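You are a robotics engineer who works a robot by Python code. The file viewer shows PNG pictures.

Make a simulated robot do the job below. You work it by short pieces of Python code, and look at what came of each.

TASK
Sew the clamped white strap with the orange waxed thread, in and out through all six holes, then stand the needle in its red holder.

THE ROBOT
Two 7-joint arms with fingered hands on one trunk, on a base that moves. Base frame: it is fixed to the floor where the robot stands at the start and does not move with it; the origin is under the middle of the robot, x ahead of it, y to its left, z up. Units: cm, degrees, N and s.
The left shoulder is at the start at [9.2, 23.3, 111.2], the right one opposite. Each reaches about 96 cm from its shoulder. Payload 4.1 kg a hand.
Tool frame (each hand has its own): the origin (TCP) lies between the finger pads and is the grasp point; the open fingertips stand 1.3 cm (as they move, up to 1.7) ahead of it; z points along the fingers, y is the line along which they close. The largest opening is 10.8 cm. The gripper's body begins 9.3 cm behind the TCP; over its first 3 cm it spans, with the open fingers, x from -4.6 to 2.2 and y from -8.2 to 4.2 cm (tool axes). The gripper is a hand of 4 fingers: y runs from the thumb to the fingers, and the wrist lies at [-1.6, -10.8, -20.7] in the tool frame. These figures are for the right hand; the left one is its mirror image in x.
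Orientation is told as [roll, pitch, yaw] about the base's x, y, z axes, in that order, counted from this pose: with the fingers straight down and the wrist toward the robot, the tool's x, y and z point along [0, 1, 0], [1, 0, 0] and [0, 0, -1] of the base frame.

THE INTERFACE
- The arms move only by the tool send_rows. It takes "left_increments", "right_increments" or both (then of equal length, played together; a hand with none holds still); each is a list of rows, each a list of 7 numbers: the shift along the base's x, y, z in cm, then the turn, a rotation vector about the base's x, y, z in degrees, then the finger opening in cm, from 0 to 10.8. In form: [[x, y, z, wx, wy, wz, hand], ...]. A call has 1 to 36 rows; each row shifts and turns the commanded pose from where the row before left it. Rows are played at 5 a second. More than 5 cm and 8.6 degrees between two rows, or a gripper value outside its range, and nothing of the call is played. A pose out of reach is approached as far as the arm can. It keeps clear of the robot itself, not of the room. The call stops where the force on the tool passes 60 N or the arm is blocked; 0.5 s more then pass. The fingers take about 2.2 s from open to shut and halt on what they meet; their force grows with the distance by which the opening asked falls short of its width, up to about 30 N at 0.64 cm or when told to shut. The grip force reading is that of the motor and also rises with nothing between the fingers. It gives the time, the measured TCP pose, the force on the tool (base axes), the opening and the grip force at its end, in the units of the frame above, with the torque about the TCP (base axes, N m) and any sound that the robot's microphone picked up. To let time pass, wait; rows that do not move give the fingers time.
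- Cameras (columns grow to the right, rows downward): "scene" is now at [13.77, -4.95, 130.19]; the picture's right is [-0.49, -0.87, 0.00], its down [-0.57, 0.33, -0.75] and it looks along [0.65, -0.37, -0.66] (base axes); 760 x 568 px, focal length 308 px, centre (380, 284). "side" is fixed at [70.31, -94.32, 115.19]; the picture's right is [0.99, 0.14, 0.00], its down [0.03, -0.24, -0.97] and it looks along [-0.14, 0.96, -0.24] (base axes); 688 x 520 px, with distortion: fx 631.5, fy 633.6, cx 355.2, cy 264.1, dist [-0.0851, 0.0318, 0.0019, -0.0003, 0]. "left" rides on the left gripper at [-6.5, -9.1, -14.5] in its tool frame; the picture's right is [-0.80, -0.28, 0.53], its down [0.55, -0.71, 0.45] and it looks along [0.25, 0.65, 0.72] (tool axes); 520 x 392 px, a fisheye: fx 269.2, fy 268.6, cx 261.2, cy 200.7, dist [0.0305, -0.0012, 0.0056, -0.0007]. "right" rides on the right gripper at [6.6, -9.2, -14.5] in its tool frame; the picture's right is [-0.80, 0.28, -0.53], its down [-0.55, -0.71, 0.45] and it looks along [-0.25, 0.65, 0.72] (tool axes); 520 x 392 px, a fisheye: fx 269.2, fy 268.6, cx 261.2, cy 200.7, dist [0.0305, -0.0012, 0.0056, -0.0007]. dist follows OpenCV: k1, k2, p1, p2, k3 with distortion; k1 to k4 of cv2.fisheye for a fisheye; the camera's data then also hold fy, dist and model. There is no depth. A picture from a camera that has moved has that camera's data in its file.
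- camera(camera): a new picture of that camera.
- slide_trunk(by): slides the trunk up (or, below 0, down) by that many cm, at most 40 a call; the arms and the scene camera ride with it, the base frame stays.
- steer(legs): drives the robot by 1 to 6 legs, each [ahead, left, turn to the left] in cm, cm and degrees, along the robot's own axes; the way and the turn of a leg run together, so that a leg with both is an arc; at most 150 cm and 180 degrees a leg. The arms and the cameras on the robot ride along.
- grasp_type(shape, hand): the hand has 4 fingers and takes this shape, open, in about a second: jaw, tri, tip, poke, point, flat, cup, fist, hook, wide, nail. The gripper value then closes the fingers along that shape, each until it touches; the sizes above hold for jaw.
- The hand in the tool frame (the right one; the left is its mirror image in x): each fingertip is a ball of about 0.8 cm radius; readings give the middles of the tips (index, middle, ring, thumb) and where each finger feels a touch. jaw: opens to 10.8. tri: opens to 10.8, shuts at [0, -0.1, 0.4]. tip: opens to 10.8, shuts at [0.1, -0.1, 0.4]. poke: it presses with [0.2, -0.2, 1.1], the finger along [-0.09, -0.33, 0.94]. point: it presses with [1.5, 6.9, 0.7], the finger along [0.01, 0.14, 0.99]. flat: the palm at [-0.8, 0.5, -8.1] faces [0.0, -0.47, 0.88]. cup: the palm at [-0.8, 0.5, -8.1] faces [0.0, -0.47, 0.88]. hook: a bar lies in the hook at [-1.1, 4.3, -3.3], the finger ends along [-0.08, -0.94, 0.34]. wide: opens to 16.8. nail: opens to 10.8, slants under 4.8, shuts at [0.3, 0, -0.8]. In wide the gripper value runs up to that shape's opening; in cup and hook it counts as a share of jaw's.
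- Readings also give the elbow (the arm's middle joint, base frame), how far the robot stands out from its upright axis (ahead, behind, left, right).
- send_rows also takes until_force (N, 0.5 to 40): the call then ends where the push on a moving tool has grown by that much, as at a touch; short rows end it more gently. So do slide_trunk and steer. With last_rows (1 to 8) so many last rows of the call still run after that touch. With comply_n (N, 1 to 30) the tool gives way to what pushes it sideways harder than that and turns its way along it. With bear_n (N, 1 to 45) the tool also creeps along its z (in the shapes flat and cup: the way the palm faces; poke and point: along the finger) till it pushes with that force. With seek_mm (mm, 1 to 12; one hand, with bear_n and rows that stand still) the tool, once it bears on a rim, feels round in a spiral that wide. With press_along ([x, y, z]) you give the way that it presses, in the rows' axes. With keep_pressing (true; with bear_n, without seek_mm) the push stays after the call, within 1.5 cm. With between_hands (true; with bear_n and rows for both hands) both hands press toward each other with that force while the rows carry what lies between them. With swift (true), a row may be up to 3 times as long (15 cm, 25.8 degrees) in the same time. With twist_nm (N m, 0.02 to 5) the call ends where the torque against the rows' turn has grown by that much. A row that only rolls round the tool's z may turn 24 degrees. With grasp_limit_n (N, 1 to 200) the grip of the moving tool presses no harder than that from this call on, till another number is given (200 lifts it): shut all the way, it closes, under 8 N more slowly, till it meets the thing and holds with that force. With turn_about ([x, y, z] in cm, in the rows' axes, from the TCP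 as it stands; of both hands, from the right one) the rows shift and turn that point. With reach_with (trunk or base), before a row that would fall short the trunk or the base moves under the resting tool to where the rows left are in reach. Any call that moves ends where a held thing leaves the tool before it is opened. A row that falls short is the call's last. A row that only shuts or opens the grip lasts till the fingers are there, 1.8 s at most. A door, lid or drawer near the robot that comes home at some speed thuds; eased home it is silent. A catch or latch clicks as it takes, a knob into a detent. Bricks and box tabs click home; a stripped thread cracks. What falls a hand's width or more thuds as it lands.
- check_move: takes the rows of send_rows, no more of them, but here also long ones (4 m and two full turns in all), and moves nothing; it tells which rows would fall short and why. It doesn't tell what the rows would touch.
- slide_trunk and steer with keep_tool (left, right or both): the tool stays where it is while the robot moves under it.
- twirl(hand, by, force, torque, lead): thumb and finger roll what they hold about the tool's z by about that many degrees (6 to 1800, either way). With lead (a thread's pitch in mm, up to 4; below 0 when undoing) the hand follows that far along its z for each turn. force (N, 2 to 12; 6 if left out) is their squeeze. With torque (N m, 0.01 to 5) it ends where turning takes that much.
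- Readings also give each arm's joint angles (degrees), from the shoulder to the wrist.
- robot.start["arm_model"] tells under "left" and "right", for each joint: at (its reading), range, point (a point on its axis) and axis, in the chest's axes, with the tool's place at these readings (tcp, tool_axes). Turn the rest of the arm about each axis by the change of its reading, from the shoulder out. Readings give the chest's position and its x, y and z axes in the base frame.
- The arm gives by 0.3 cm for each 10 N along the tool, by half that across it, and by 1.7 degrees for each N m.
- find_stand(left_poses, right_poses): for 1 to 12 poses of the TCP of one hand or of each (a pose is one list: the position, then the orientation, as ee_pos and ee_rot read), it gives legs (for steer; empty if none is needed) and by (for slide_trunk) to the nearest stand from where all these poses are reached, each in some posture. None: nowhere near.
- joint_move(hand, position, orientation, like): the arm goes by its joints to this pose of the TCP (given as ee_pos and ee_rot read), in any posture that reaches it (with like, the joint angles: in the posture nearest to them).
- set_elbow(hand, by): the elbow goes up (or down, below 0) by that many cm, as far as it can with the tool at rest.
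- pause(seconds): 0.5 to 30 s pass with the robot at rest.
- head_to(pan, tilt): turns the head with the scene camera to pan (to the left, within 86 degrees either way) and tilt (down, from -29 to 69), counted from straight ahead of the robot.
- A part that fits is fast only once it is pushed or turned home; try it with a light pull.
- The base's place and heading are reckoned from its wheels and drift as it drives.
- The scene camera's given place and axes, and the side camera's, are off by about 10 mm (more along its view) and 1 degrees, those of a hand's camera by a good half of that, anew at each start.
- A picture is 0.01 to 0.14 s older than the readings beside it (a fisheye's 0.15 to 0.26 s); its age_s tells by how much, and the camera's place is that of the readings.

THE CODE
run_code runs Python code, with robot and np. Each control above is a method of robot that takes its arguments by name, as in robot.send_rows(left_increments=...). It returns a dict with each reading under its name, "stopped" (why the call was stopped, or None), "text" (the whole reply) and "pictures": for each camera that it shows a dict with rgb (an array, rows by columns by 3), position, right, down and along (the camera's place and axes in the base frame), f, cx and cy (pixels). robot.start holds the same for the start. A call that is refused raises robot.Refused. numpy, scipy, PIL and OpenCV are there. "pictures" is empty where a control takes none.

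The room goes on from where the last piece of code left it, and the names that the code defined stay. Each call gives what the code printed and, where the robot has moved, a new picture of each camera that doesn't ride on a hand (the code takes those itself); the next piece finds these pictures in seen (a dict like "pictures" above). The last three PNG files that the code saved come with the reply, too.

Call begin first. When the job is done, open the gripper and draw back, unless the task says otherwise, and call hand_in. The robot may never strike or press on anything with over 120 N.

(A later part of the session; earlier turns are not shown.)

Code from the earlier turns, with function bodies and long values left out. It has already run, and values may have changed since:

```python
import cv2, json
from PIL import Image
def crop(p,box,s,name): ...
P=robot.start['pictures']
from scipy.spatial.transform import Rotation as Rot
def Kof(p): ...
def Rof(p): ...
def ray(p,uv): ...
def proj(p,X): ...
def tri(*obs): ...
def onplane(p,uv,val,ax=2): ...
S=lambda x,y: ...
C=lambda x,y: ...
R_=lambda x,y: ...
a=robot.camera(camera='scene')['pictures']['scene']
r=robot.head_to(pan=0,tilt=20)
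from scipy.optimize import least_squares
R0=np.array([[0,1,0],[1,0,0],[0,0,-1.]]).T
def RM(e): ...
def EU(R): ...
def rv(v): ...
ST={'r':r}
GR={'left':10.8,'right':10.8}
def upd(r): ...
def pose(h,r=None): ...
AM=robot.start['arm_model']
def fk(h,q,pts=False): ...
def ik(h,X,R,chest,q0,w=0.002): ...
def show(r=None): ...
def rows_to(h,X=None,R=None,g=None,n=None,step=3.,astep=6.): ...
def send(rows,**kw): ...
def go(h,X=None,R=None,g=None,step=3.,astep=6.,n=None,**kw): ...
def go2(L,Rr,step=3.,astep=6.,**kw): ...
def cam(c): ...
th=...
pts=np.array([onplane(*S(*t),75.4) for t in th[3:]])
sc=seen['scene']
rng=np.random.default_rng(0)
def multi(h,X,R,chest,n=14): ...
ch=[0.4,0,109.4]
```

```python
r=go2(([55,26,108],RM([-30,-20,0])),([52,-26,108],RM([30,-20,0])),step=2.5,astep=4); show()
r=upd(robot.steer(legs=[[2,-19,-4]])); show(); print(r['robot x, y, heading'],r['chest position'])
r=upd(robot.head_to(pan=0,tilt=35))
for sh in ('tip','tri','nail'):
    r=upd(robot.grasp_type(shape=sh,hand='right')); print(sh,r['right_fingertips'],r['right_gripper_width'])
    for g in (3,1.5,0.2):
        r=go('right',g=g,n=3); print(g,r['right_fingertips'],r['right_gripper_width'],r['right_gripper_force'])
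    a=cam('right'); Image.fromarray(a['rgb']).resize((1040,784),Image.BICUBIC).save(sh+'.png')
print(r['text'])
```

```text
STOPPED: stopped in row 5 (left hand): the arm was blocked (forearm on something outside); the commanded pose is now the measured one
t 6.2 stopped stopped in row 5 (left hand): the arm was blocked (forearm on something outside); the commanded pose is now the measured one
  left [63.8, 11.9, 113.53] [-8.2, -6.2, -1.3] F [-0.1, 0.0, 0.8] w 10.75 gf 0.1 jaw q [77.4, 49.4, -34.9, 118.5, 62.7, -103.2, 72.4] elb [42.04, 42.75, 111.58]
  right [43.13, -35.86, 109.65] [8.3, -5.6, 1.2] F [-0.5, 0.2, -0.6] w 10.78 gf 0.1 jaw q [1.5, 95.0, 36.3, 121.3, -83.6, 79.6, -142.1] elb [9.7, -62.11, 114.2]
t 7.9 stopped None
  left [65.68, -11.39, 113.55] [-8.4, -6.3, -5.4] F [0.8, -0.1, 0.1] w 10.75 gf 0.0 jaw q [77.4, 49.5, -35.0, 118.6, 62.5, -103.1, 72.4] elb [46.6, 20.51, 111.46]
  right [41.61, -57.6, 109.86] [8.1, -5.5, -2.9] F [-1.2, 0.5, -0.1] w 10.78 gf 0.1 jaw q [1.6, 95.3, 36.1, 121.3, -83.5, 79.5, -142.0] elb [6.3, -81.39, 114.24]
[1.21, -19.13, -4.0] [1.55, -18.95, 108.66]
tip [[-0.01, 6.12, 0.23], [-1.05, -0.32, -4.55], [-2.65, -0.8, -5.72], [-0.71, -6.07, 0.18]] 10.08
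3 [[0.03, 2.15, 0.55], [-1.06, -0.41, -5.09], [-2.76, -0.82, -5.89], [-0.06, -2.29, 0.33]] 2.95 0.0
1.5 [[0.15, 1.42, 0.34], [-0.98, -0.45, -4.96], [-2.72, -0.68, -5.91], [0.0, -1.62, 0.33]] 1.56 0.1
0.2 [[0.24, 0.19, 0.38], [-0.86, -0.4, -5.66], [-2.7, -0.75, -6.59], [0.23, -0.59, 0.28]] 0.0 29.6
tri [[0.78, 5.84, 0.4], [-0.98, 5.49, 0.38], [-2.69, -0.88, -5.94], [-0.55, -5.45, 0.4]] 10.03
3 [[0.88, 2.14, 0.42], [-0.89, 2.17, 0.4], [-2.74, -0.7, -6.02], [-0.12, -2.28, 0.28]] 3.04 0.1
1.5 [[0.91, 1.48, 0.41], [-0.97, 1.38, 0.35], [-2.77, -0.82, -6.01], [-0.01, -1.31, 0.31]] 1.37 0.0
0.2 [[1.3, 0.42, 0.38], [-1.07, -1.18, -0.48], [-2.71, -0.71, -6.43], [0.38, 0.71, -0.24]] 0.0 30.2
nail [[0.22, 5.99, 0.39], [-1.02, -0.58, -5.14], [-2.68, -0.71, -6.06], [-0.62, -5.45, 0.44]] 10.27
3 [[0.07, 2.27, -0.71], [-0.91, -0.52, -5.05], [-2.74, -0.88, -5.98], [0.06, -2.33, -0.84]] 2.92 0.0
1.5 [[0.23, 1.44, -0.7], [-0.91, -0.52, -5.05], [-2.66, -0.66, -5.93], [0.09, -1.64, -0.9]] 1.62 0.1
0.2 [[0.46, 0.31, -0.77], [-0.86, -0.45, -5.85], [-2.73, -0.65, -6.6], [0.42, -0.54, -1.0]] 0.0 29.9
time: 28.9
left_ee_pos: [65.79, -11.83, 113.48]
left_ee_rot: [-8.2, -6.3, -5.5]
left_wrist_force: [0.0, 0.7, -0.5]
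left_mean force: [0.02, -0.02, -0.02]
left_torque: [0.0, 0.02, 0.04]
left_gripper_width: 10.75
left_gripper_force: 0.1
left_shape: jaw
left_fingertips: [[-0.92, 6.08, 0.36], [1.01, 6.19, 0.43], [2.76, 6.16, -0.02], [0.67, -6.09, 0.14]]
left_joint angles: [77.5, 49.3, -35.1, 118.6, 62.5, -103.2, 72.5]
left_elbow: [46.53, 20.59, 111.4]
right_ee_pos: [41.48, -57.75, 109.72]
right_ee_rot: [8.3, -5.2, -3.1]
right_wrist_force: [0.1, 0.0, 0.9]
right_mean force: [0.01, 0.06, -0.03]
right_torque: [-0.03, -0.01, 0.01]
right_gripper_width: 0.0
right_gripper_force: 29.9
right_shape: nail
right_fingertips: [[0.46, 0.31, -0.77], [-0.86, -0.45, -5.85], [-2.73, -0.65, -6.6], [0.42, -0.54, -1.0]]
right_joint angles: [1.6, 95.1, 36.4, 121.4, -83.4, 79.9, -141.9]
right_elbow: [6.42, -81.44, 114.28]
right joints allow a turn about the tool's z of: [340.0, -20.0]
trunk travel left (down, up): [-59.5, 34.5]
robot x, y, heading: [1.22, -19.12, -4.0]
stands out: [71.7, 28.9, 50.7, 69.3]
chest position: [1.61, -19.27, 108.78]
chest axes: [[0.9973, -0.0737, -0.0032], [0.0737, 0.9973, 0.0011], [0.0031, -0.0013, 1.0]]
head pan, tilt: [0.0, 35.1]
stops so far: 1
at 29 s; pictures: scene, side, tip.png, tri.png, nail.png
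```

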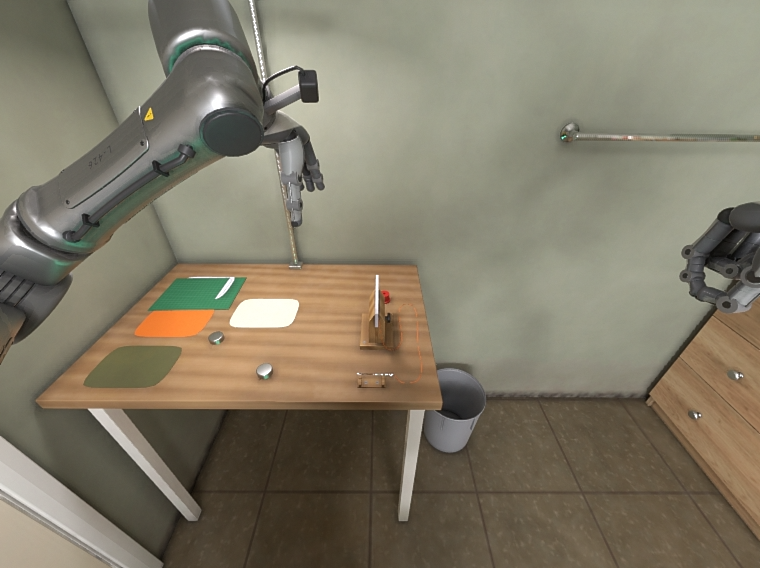

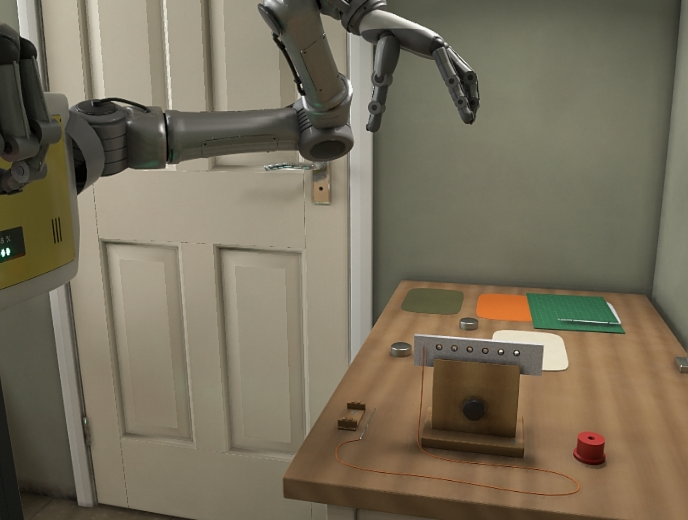

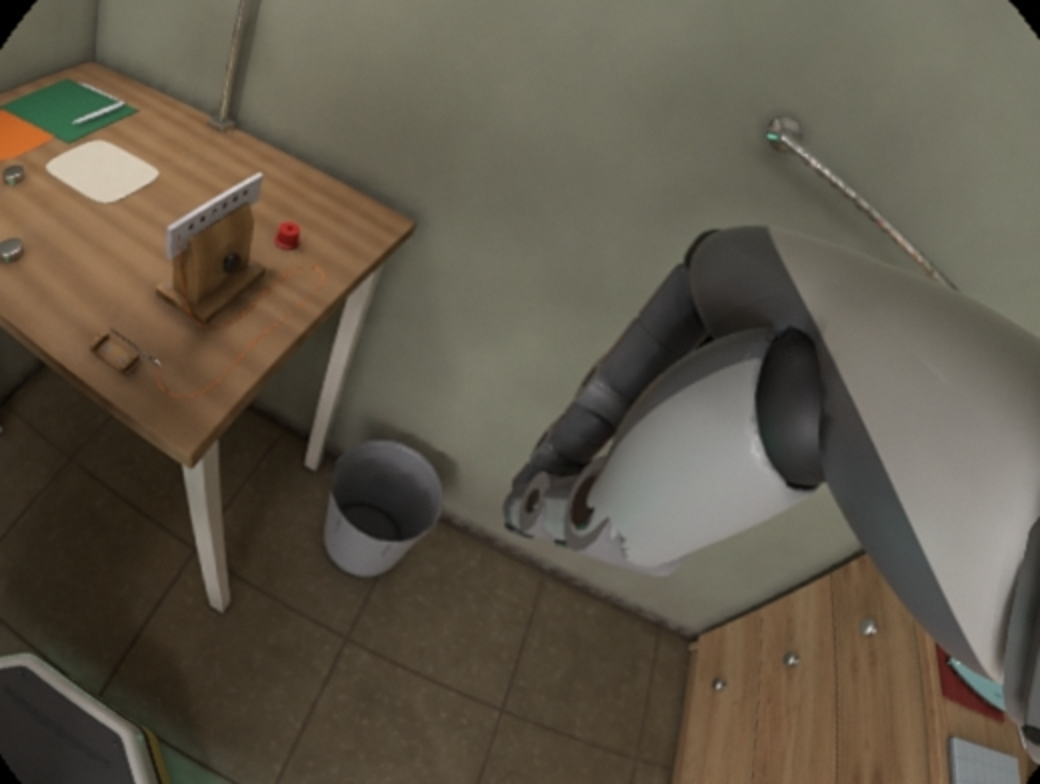

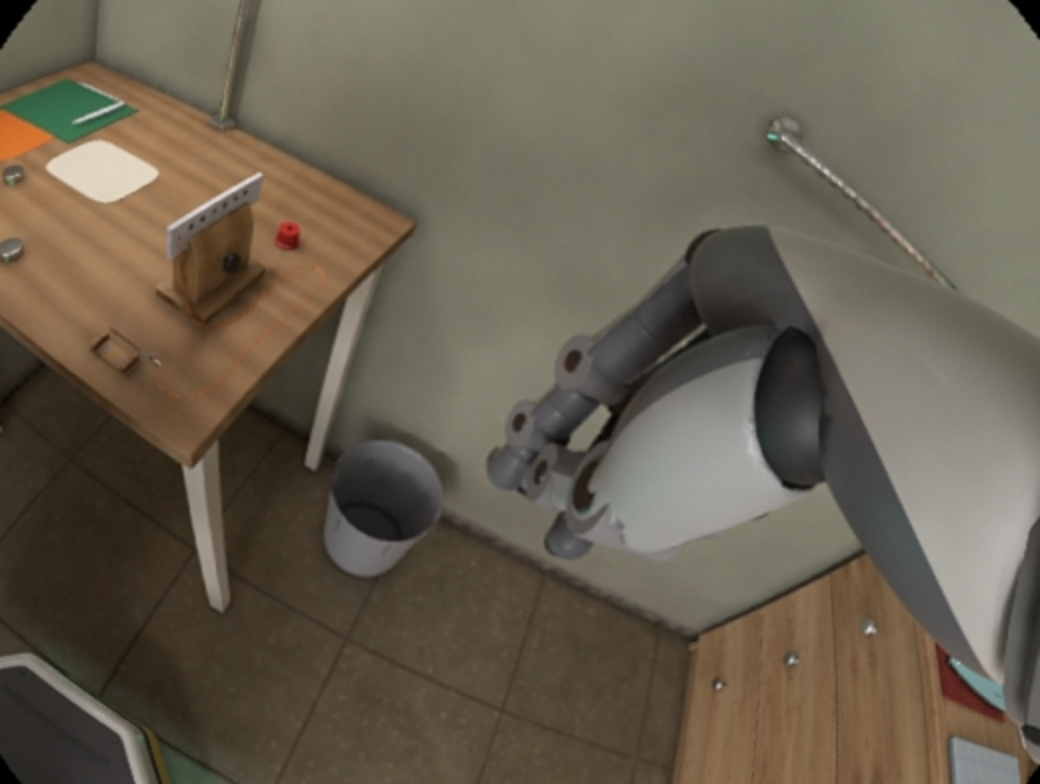

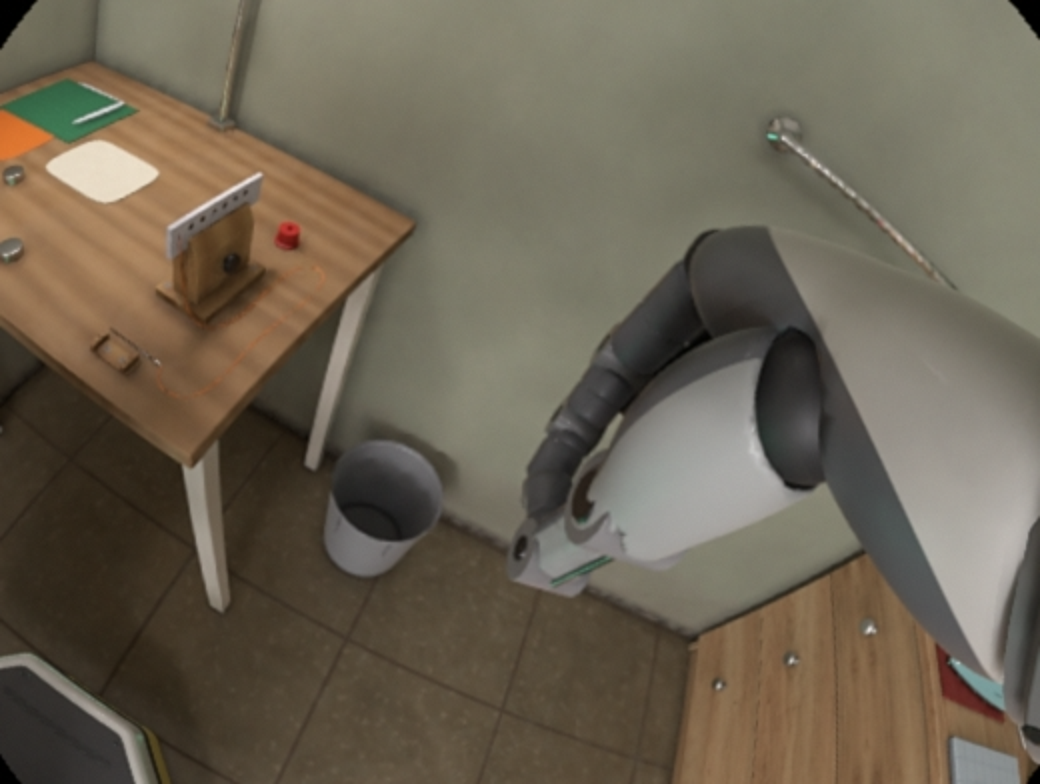

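```python
class Halt(Exception): pass
def send(rows,ok=False,**kw):
    n=len(next(iter(rows.values())))
    for i in range(0,n,36):
        r=upd(robot.send_rows(**{h+'_increments':v[i:i+36] for h,v in rows.items()},**kw))
        for h,v in rows.items(): GR[h]=v[i:i+36][-1][6]
        if r['stopped']:
            print('STOPPED:',r['stopped'])
            if not ok: show(); raise Halt()
            break
    return r
r=upd(robot.grasp_type(shape='tip',hand='right')); r=upd(robot.grasp_type(shape='tip',hand='left'))
GR['left']=GR['right']=2.
c=robot.check_move(left_increments=rows_to('left',[68,-10,100],RM([-35,-20,-4])),right_increments=None) if False else robot.check_move(left_increments=rows_to('left',[68,-10,100],RM([-35,-20,-4])))
print(c['text'])
c=robot.check_move(right_increments=rows_to('right',[66,-38,98],RM([35,-20,-4])));print(c['text'])
r=go('left',[67,-11,107],RM([-20,-13,-4]),step=1.5,astep=3); show()
r=go('left',[68,-10,100],RM([-35,-20,-4]),step=1.5,astep=3); show()
r=go('right',[66,-38,98],RM([35,-20,-4]),step=2,astep=3); show()
V=[cam('left'),cam('right')]
def big(p,name,s=2.5): Image.fromarray(p['rgb']).resize((int(p['rgb'].shape[1]*s),int(p['rgb'].shape[0]*s)),Image.BICUBIC).save(name)
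big(V[0],'a.png');big(V[1],'b.png')
```

```text
every row is in reach
left fingertips at the last pose, as now bent (base frame): [[73.7, -10.4, 102.0], [66.6, -6.2, 103.0], [66.5, -4.3, 102.6], [62.4, -9.0, 97.5]]
every row is in reach
right fingertips at the last pose, as now bent (base frame): [[71.6, -38.1, 99.8], [64.0, -41.5, 101.3], [63.6, -43.4, 101.0], [60.4, -38.0, 95.4]]
t 33.2 stopped None
  left [66.98, -10.74, 107.11] [-19.8, -13.1, -4.0] F [-0.4, -0.1, -0.2] w 1.72 gf 0.1 tip q [63.2, 54.5, -34.6, 126.4, 51.8, -85.7, 77.5] elb [43.03, 25.7, 104.27]
  right [41.49, -57.74, 109.73] [8.3, -5.2, -3.1] F [0.2, 0.6, 0.0] w 10.31 gf 0.1 tip q [2.0, 95.9, 36.5, 120.7, -82.6, 80.1, -142.1] elb [6.52, -81.47, 113.65]
t 34.9 stopped None
  left [67.84, -10.1, 100.07] [-35.0, -19.7, -4.1] F [-0.5, 1.1, -1.0] w 1.78 gf 0.0 tip q [41.6, 52.6, -29.5, 127.5, 38.6, -62.0, 75.3] elb [36.43, 28.58, 94.31]
  right [41.48, -57.7, 109.74] [8.3, -5.2, -3.1] F [-0.8, 0.4, 0.7] w 10.31 gf 0.0 tip q [1.7, 95.3, 36.4, 121.2, -83.2, 79.9, -142.0] elb [6.29, -81.35, 113.95]
t 39.8 stopped None
  left [67.94, -9.97, 100.02] [-35.0, -19.6, -4.1] F [0.4, 1.0, -0.3] w 1.78 gf 0.1 tip q [40.7, 52.3, -29.7, 127.6, 37.7, -61.5, 75.2] elb [36.55, 28.69, 94.3]
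  right [65.95, -38.06, 98.08] [34.6, -20.0, -3.7] F [0.0, -1.2, 1.0] w 2.0 gf 0.0 tip q [44.9, 59.3, -26.0, 110.2, -122.5, 50.6, -122.7] elb [28.3, -73.72, 99.19]
at 40 s; pictures: scene, side, a.png, b.png
```

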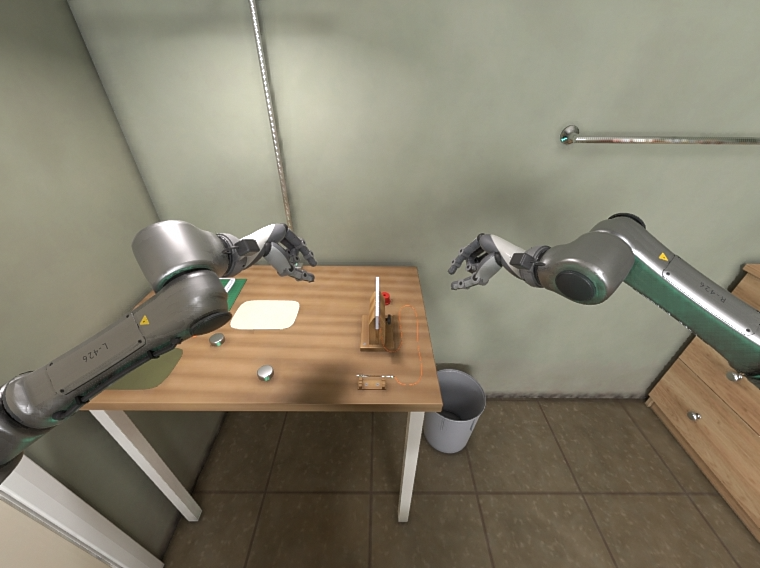

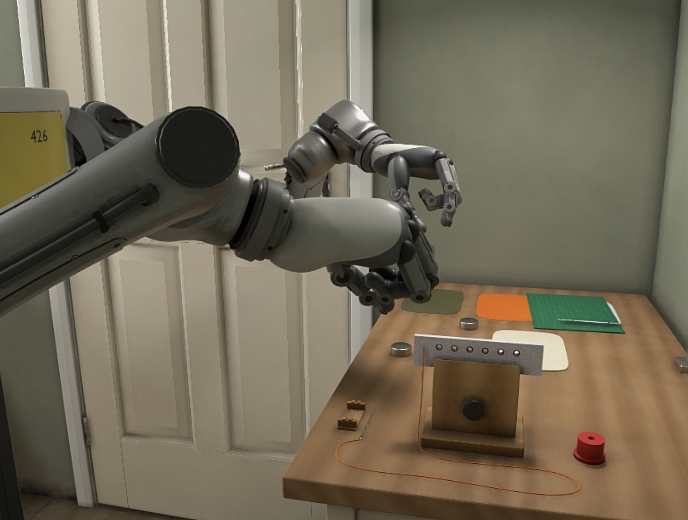

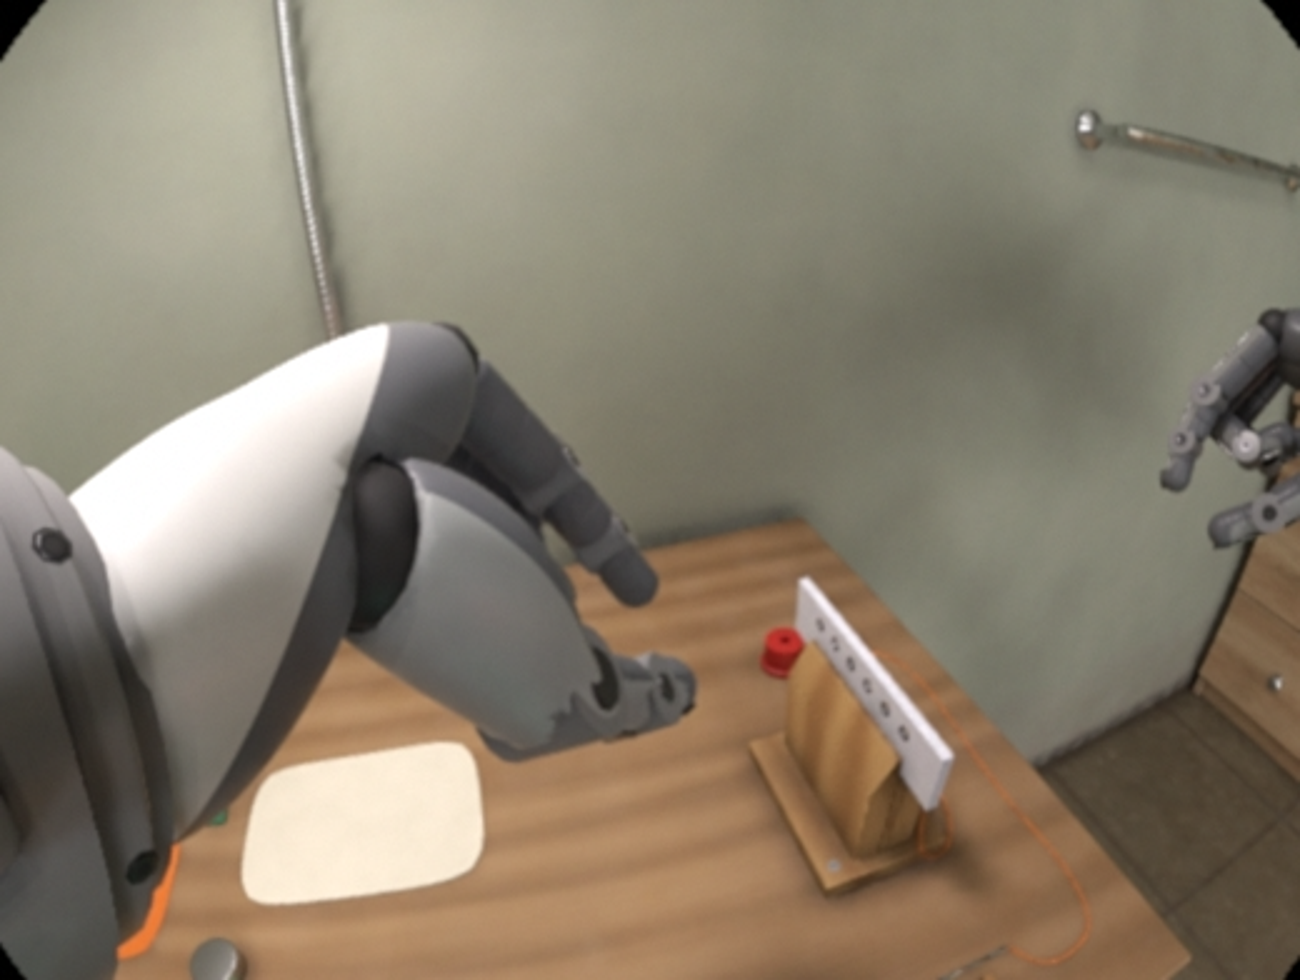

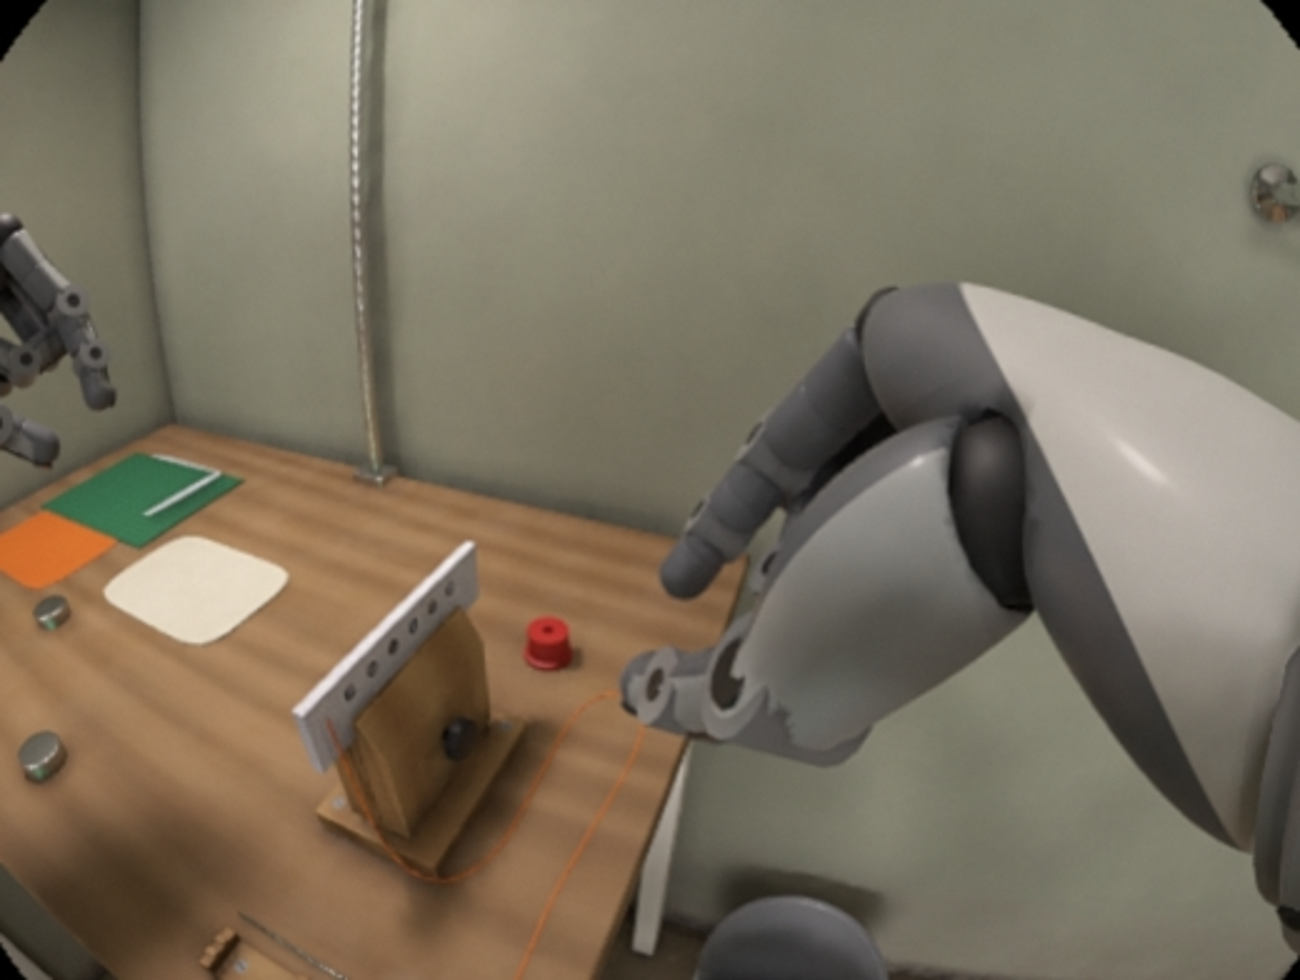

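```python
def mir(X,e,y0=-23.6): return [X[0]+0.0,2*y0-X[1],X[2]],[-e[0],e[1],-8-e[2]]
views=[([72,-32,91],[35,-20,-4]),([75,-32,91],[35,-10,25]),([80,-32,90],[15,-5,40]),([66,-31,91],[15,-25,5])]
for X,e in views:
    r=go('right',X,RM(e),step=2,astep=4); r=go('right',X,RM(e),n=2); V.append(cam('right')); print(r['right_ee_pos'],r['right_ee_rot'],r['right_joint angles'],r['right_elbow'])
r=go('right',[64,-42,98],RM([35,-20,-4]),step=2,astep=4)
def sheet(ps,name,cols=2,s=1.5):
    ims=[cv2.resize(p['rgb'] if isinstance(p,dict) else p,None,fx=s,fy=s,interpolation=cv2.INTER_CUBIC) for p in ps]
    H=max(i.shape[0] for i in ims);W_=max(i.shape[1] for i in ims);rows=(len(ims)+cols-1)//cols
    o=np.zeros((H*rows,W_*cols,3),np.uint8)
    for k,i in enumerate(ims): o[(k//cols)*H:(k//cols)*H+i.shape[0],(k%cols)*W_:(k%cols)*W_+i.shape[1]]=i
    Image.fromarray(o).save(name)
sheet(V[2:6],'a.png')
for X,e in views:
    X,e=mir(X,e)
    r=go('left',X,RM(e),step=2,astep=4); r=go('left',X,RM(e),n=2); V.append(cam('left')); print(r['left_ee_pos'],r['left_ee_rot'],r['left_joint angles'],r['left_elbow'])
sheet(V[6:10],'b.png')
```

```text
[71.97, -32.0, 90.89] [34.9, -20.1, -4.1] [47.3, 46.4, -33.2, 99.4, -134.0, 46.6, -122.7] [33.04, -67.92, 94.84]
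[74.93, -32.01, 90.99] [34.9, -10.1, 25.1] [110.5, 41.0, -133.9, 69.4, -142.8, -32.8, -56.8] [42.08, -54.9, 125.94]
[79.86, -32.04, 90.02] [15.1, -5.0, 39.8] [111.9, 27.2, -141.5, 52.4, -156.4, -40.9, -52.9] [44.36, -46.21, 124.83]
[65.97, -30.96, 91.0] [15.1, -25.0, 5.2] [98.0, 58.6, -98.3, 118.1, -155.8, 47.5, -68.1] [37.34, -65.86, 121.97]
[72.03, -15.26, 91.08] [-35.0, -20.1, -4.1] [38.3, 40.3, -36.5, 115.7, 25.4, -54.8, 71.7] [36.98, 22.63, 87.87]
[74.99, -15.13, 91.07] [-35.1, -10.4, -32.5] [57.6, 48.8, -44.5, 93.7, 88.6, -47.0, 25.0] [43.06, 23.64, 100.19]
[80.07, -15.32, 90.01] [-15.0, -4.7, -48.2] [69.8, 40.7, -50.3, 75.7, 89.4, -59.9, 1.9] [47.39, 16.7, 104.46]
[65.93, -16.09, 90.97] [-14.8, -25.2, -13.2] [43.0, 44.1, -48.4, 127.2, 13.4, -69.2, 72.3] [38.54, 23.85, 90.57]
at 66 s; pictures: scene, side, a.png, b.png
```

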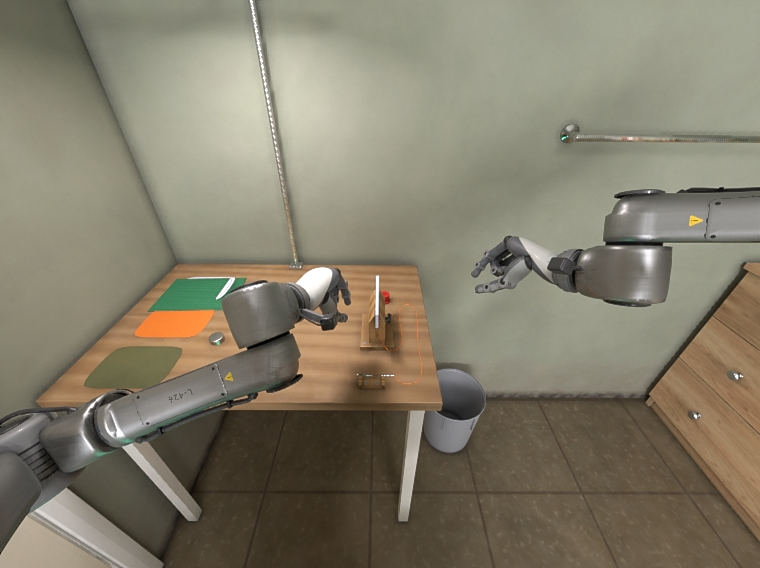

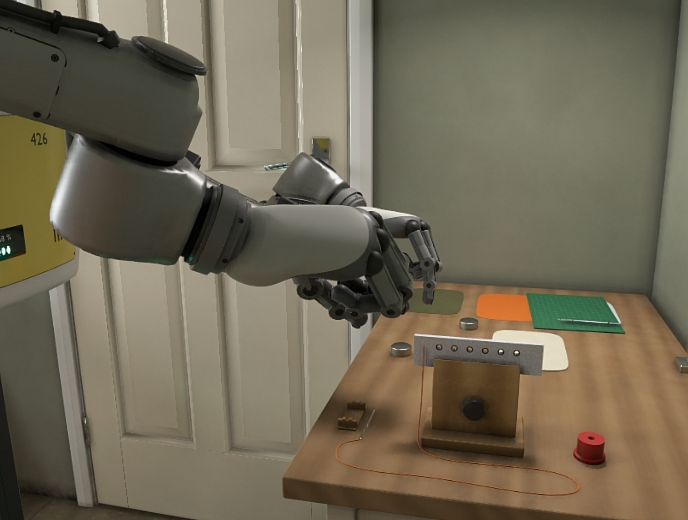

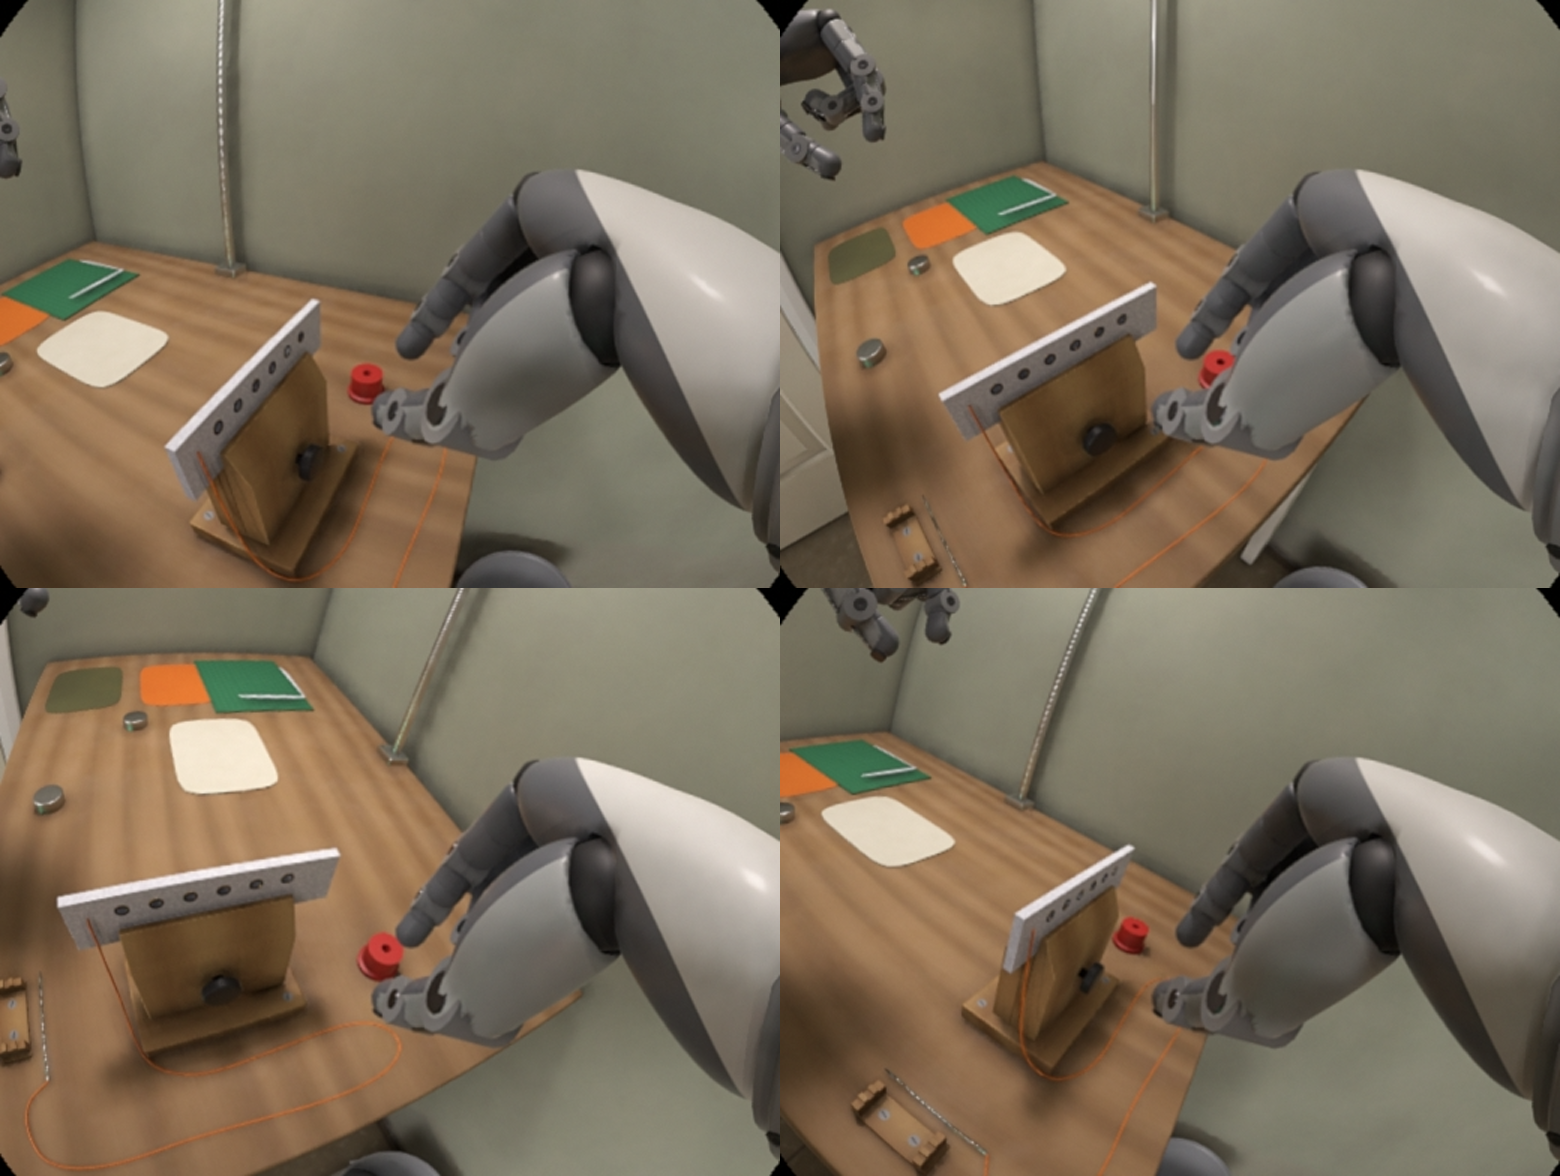

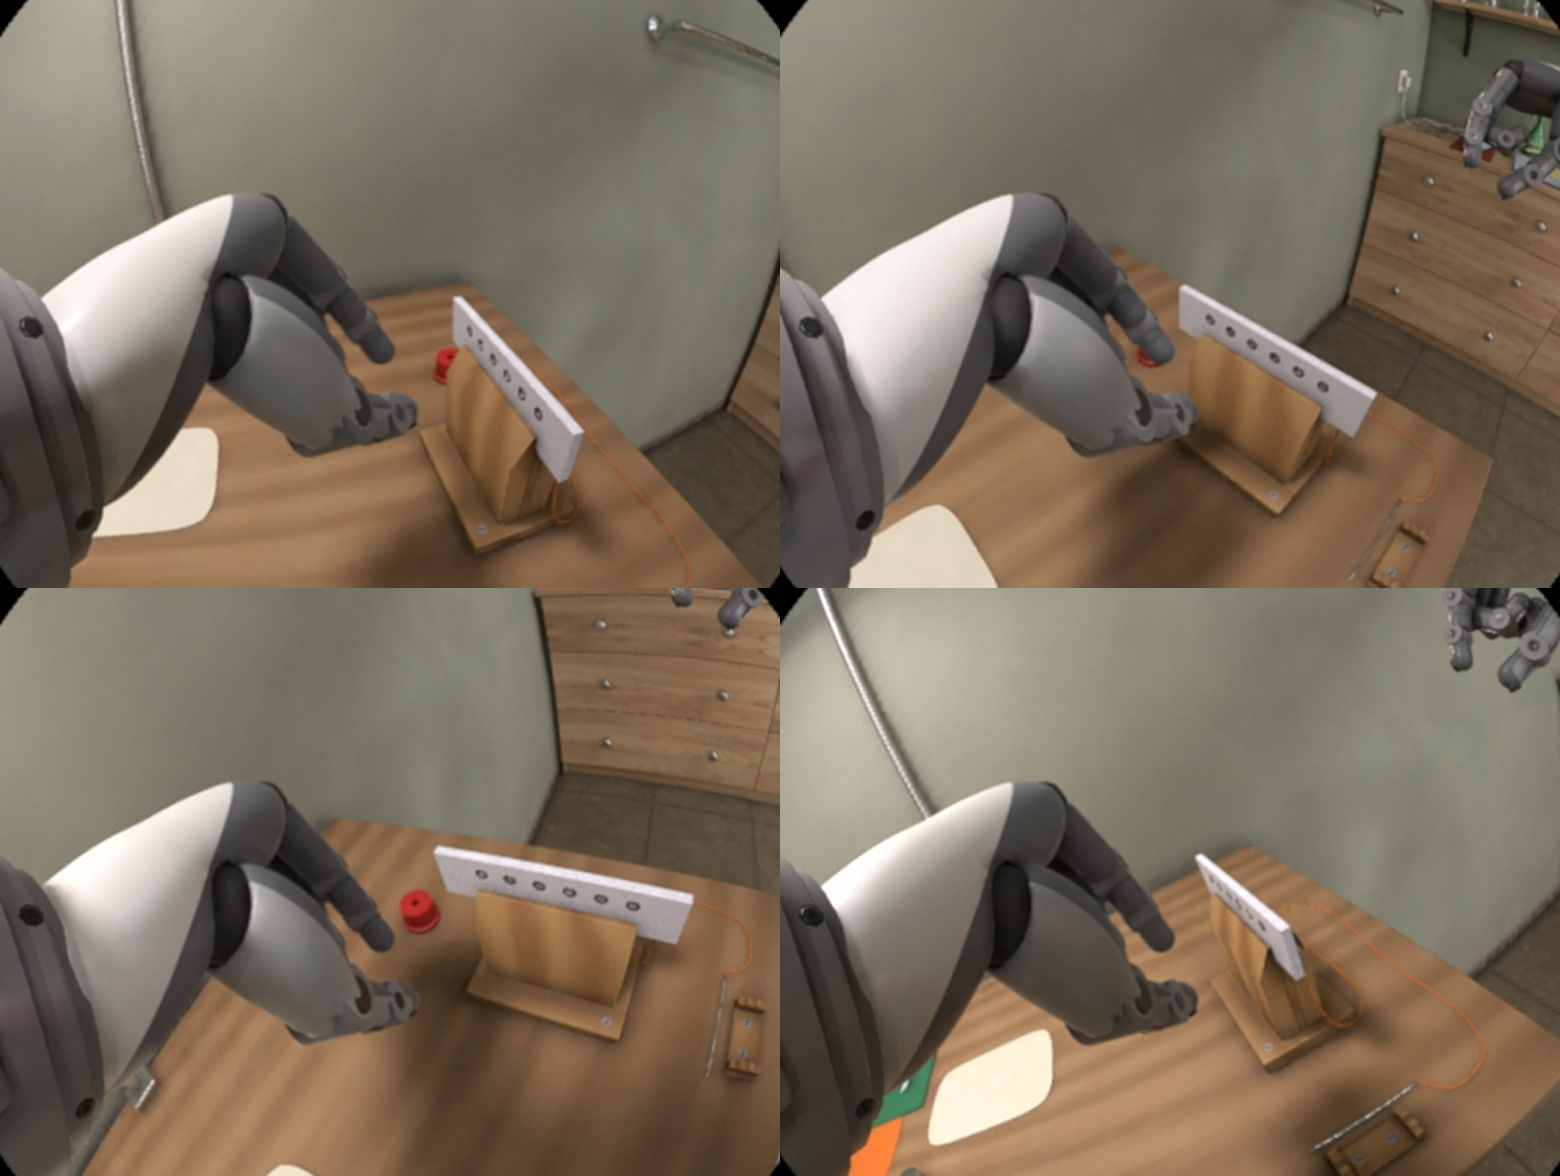

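```python
def T(k,x,y):
    k=(k-2)%4; return np.array([(x-780*(k%2)+.5)/1.5-.5,(y-588*(k//2)+.5)/1.5-.5])
raw={2:dict(HR=[(218,428),(238,406),(256,386),(272,368),(287,352),(301,337)],hold=(366,373),sFL=(209,516),sBR=(340,449),mat=(138,273),tFL=(94,241)),
3:dict(HR=[(997,389),(1024,374),(1050,359),(1075,345),(1099,332),(1121,319)],hold=(1219,357),cL=(908,532),cR=(918,558),mat=(1068,200),tFL=(1042,162)),
4:dict(HR=[(122,910),(157,903),(191,897),(224,890),(257,884),(288,878)],hold=(386,947),sBR=(287,996),cL=(12,1004),cR=(13,1035),mat=(313,710),tFL=(312,656)),
5:dict(HR=[(1051,917),(1067,905),(1081,895),(1094,885),(1105,877),(1116,869)],hold=(1133,924),sFL=(982,1003),cL=(885,1116),cR=(913,1140),mat=(931,777),tFL=(889,732)),
6:dict(HL=[(538,413),(522,394),(507,376),(493,360),(481,345),(469,331)],sFL=(482,529),tFR=(467,281)),
7:dict(HL=[(1323,386),(1298,372),(1275,358),(1252,344),(1230,331),(1210,319)],sFL=(1273,495),cL=(1391,573),cR=(1405,548),tNR=(1491,461)),
8:dict(HL=[(633,906),(601,899),(570,892),(539,886),(510,880),(481,874)],hold=(416,902),sFL=(607,1021),cL=(743,1054),cR=(748,1024)),
9:dict(sFL=(1269,1047),cL=(1365,1158),cR=(1392,1137),tFR=(1249,844))}
OB=[]
for k,d in raw.items():
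    for n,v in d.items():
        if n in('HR','HL'):
            for i,u in enumerate(v): OB.append([k,n+str(i),T(k,*u)])
        else: OB.append([k,n,T(k,*v)])
def T2(x,y): return np.array([(x+.5)/2.5-.5,(y+.5)/2.5-.5])
for i,u in enumerate([(904,733),(885,709),(867,686),(851,664),(835,644),(820,625)]): OB.append([0,'HL%d'%i,T2(*u)])
for n,u in dict(hold=(785,639),sFL=(834,865),tFR=(803,518),tNR=(1190,958)).items(): OB.append([0,n,T2(*u)])
for i,u in enumerate([(350,693),(372,669),(393,647),(413,626),(432,607),(449,589)]): OB.append([1,'HR%d'%i,T2(*u)])
for n,u in dict(hold=(548,629),sFL=(339,803),sBR=(504,728),cL=(241,966),mat=(243,481),tFL=(174,424)).items(): OB.append([1,n,T2(*u)])
def patches(obs,name,rad=9,s=7,cols=14):
    tl=[]
    for k,n,u in obs:
        M=np.array([[1/s,0,u[0]-rad],[0,1/s,u[1]-rad]])
        t=cv2.warpAffine(V[k]['rgb'],M,(2*rad*s,2*rad*s),flags=cv2.INTER_CUBIC|cv2.WARP_INVERSE_MAP)
        cv2.drawMarker(t,(rad*s,rad*s),(0,255,0),cv2.MARKER_CROSS,8,1); cv2.putText(t,f'{k}{n}',(2,12),0,.45,(255,255,0),1); tl.append(t)
    sheet(tl,name,cols,1)
def refine(p,n,u):
    im=p['rgb'].astype(np.float32)
    if n[0]=='s' or n in('cL','cR'): f=im[...,2]/(im[...,0]+5); rad=4.5
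    elif n=='hold': f=-im[...,0]; rad=3.2
    else: return u
    u=np.array(u,float)
    for it in range(5):
        g=np.arange(-rad,rad+.01,.25); X,Y=np.meshgrid(g,g); m=X**2+Y**2<=rad**2
        w=cv2.remap(f,(X+u[0]).astype(np.float32),(Y+u[1]).astype(np.float32),cv2.INTER_CUBIC)
        lo=np.percentile(w[m],35); w=np.clip(w-(lo+.35*(w[m].max()-lo)),0,None)*m
        u=u+np.array([(w*X).sum(),(w*Y).sum()])/w.sum()
    return u
for o in OB: o[2]=refine(V[o[0]],o[1],o[2])
patches(OB,'a.png',cols=12)
```

```text
at 66 s; pictures: a.png
```

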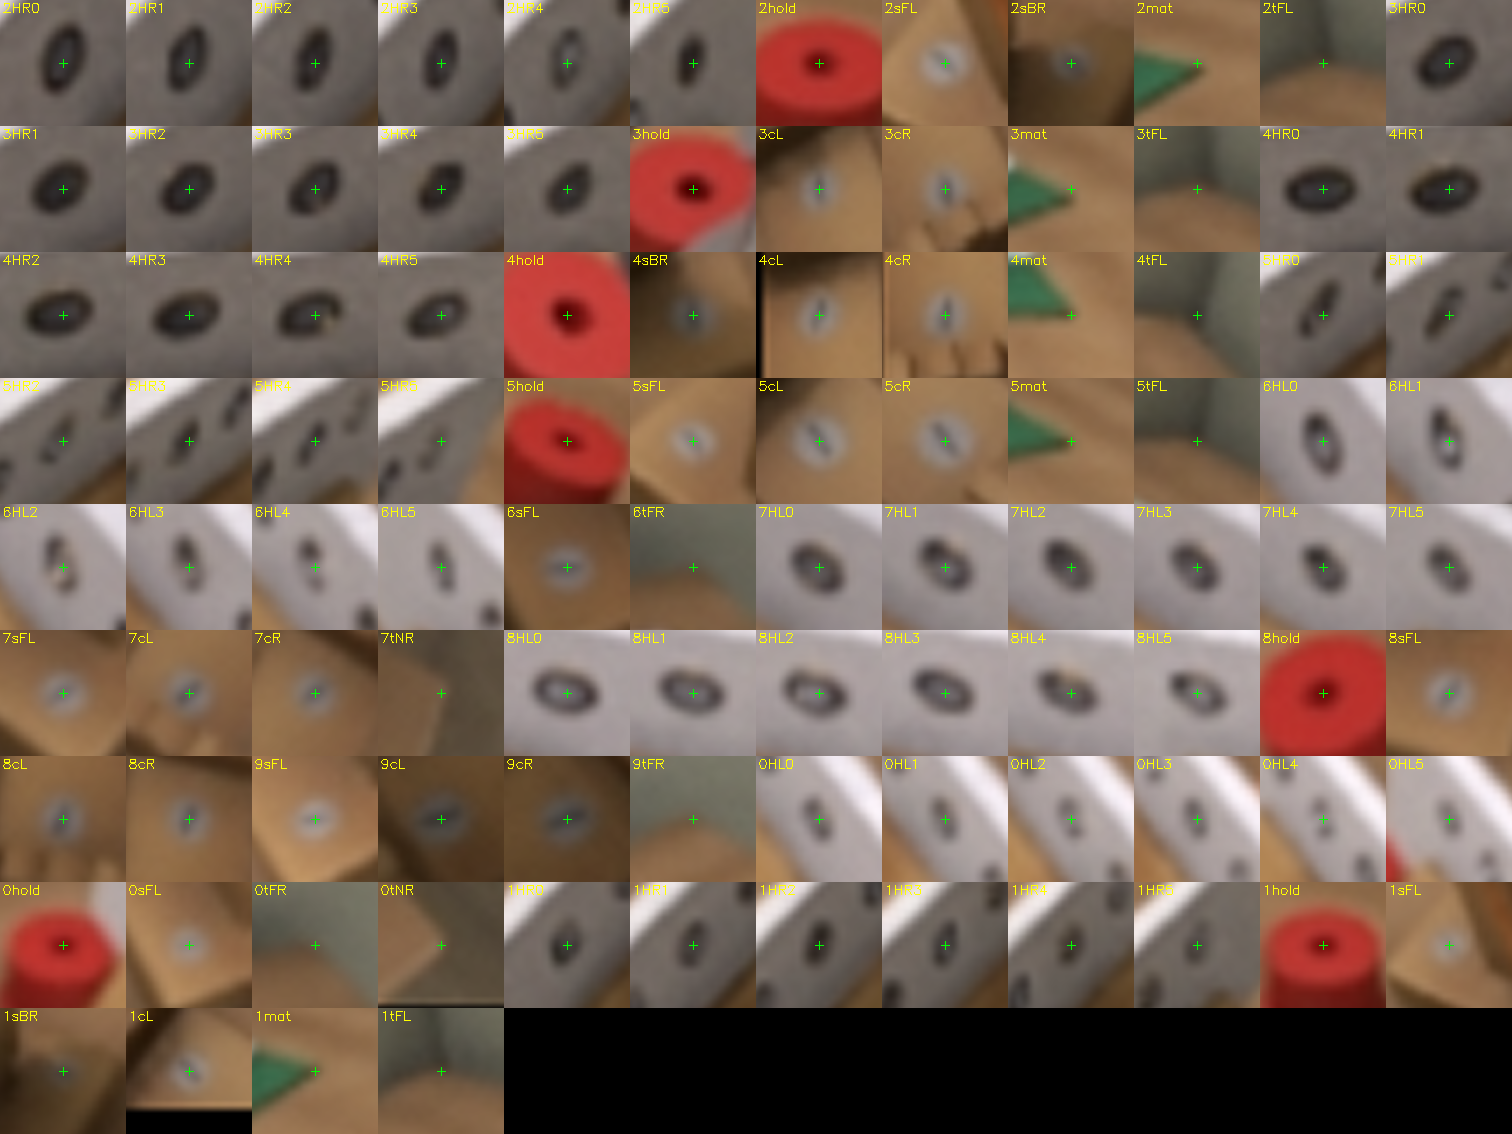

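```python
sd=dict(P['side']); sd['name']='side'; V.append(sd); ks=len(V)-1
for i,u in enumerate([(556,148),(617,152),(679,157),(740,162),(803,167),(866,171)]): OB.append([ks,'HR%d'%i,np.array([300+(u[0]+.5)/4-.5,310+(u[1]+.5)/4-.5])])
for n,u in dict(hold=(1163,512),sBR=(854,528),cL=(215,411),mat=(1300,95)).items(): OB.append([ks,n,np.array([300+(u[0]+.5)/4-.5,310+(u[1]+.5)/4-.5])])
OB.append([ks,'tNR',np.array([283,478.])])
CAL={c:np.zeros(6) for c in('left','right','side','scene')}
def corr(p,c=None,extra=None):
    c=CAL[p['name']] if c is None else c
    if extra is not None: c=c+extra
    q=dict(p); R=Rof(p); q['position']=np.array(p['position'])+R.T@c[:3]; R=rv(c[3:])@R
    q['right'],q['down'],q['along']=R; return q
def bundle(sig_p=0.04,sig_r=0.12):
    names=sorted({o[1] for o in OB if o[1][0]!='H'}); cams=['left','right','side','scene']
    X0=[tri(*[(V[o[0]],o[2]) for o in OB if o[1]==n])[0] for n in names]
    x0=np.r_[np.zeros(24),69.5,-23.5,86.7,-4,1.8,.7,np.ravel(X0),np.zeros(6*len(V))]
    def unpack(x):
        C_={c:x[6*i:6*i+6] for i,c in enumerate(cams)}; s=x[24:30]; a=np.radians(s[3]); u=np.array([np.cos(a),np.sin(a),0]); v=np.array([-np.sin(a),np.cos(a),0])
        Pt={n:x[30+3*i:33+3*i] for i,n in enumerate(names)}
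        for i in range(6): Pt['HL%d'%i]=s[:3]+u*s[4]*i+v*s[5]/2; Pt['HR%d'%i]=s[:3]+u*s[4]*i-v*s[5]/2
        return C_,s,Pt,x[30+3*len(names):].reshape(-1,6)
    def f(x,det=False):
        C_,s,Pt,E=unpack(x); res=[]
        for k in range(len(V)):
            ob=[o for o in OB if o[0]==k]
            if not ob: continue
            q=corr(V[k],C_[V[k]['name']],E[k]); d=proj(q,[Pt[o[1]] for o in ob])-np.array([o[2] for o in ob])
            if det: print(k,V[k]['name'],np.sqrt((d**2).mean()).round(2),E[k])
            res.append((d/np.array([[.8 if o[1][0] in 'tm' else .3] for o in ob])).ravel())
        res.append((E/np.r_[[sig_p]*3,[sig_r]*3]).ravel())
        res.append(x[:24]/np.r_[[.4]*3,[.5]*3,[.4]*3,[.5]*3,[1.5]*3,[1.5]*3,[1]*3,[1]*3])
        return np.concatenate(res)
    s=least_squares(f,x0,loss='soft_l1',f_scale=2); f(s.x,True)
    sdv=np.sqrt(np.diag(np.linalg.inv(s.jac.T@s.jac)))
    C_,st,Pt,E=unpack(s.x); print(C_,'\n',st,'sd',sdv[:12],sdv[24:30]); print({n:Pt[n] for n in names}); return C_,st,Pt
CAL,STRAP,PT=bundle()
```

```text
0 left 0.33 [-0.   -0.    0.01 -0.05  0.07 -0.05]
1 right 0.16 [-0.03  0.01  0.   -0.01  0.1   0.  ]
2 right 0.24 [ 0.01 -0.04  0.   -0.1   0.03 -0.17]
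3 right 0.41 [ 0.01 -0.02 -0.01 -0.01 -0.05 -0.11]
4 right 0.41 [ 0.01  0.02 -0.01 -0.01 -0.11  0.08]
5 right 0.35 [-0.    0.03  0.02  0.18  0.05  0.18]
6 left 0.4 [-0.06 -0.02  0.   -0.06  0.09 -0.06]
7 left 0.22 [ 0.02  0.03  0.02  0.07 -0.07  0.04]
8 left 0.13 [ 0.01 -0.   -0.01  0.04 -0.07 -0.02]
9 left 0.23 [ 0.02 -0.   -0.03  0.03 -0.06  0.1 ]
10 side 0.14 [-0. -0.  0.  0.  0. -0.]
{'left': array([ 0.16, -0.05, -0.86,  0.82, -0.56,  0.08]), 'right': array([-0.65,  0.29,  0.45,  0.48,  0.38, -0.23]), 'side': array([-0.48, -0.27,  0.54,  0.21,  0.25, -0.22]), 'scene': array([-0.,  0.,  0., -0., -0.,  0.])} 
 [ 69.19 -22.9   87.37  -4.64   1.8    0.6 ] sd [0.1  0.12 0.17 0.17 0.18 0.22 0.1  0.11 0.16 0.14 0.18 0.19] [0.09 0.06 0.11 0.22 0.01 0.05]
{'cL': array([ 58.37, -19.75,  76.26]), 'cR': array([ 58.17, -22.15,  76.27]), 'hold': array([ 86.9 , -26.35,  78.33]), 'mat': array([101.87,  16.67,  75.7 ]), 'sBR': array([ 78.15, -26.65,  77.42]), 'sFL': array([ 69.14, -19.88,  77.34]), 'tFL': array([113.23,  42.52,  75.07]), 'tFR': array([107.99, -40.63,  74.23]), 'tNR': array([ 52.74, -34.81,  75.67])}
at 66 s; pictures: none, as the robot has not moved
```

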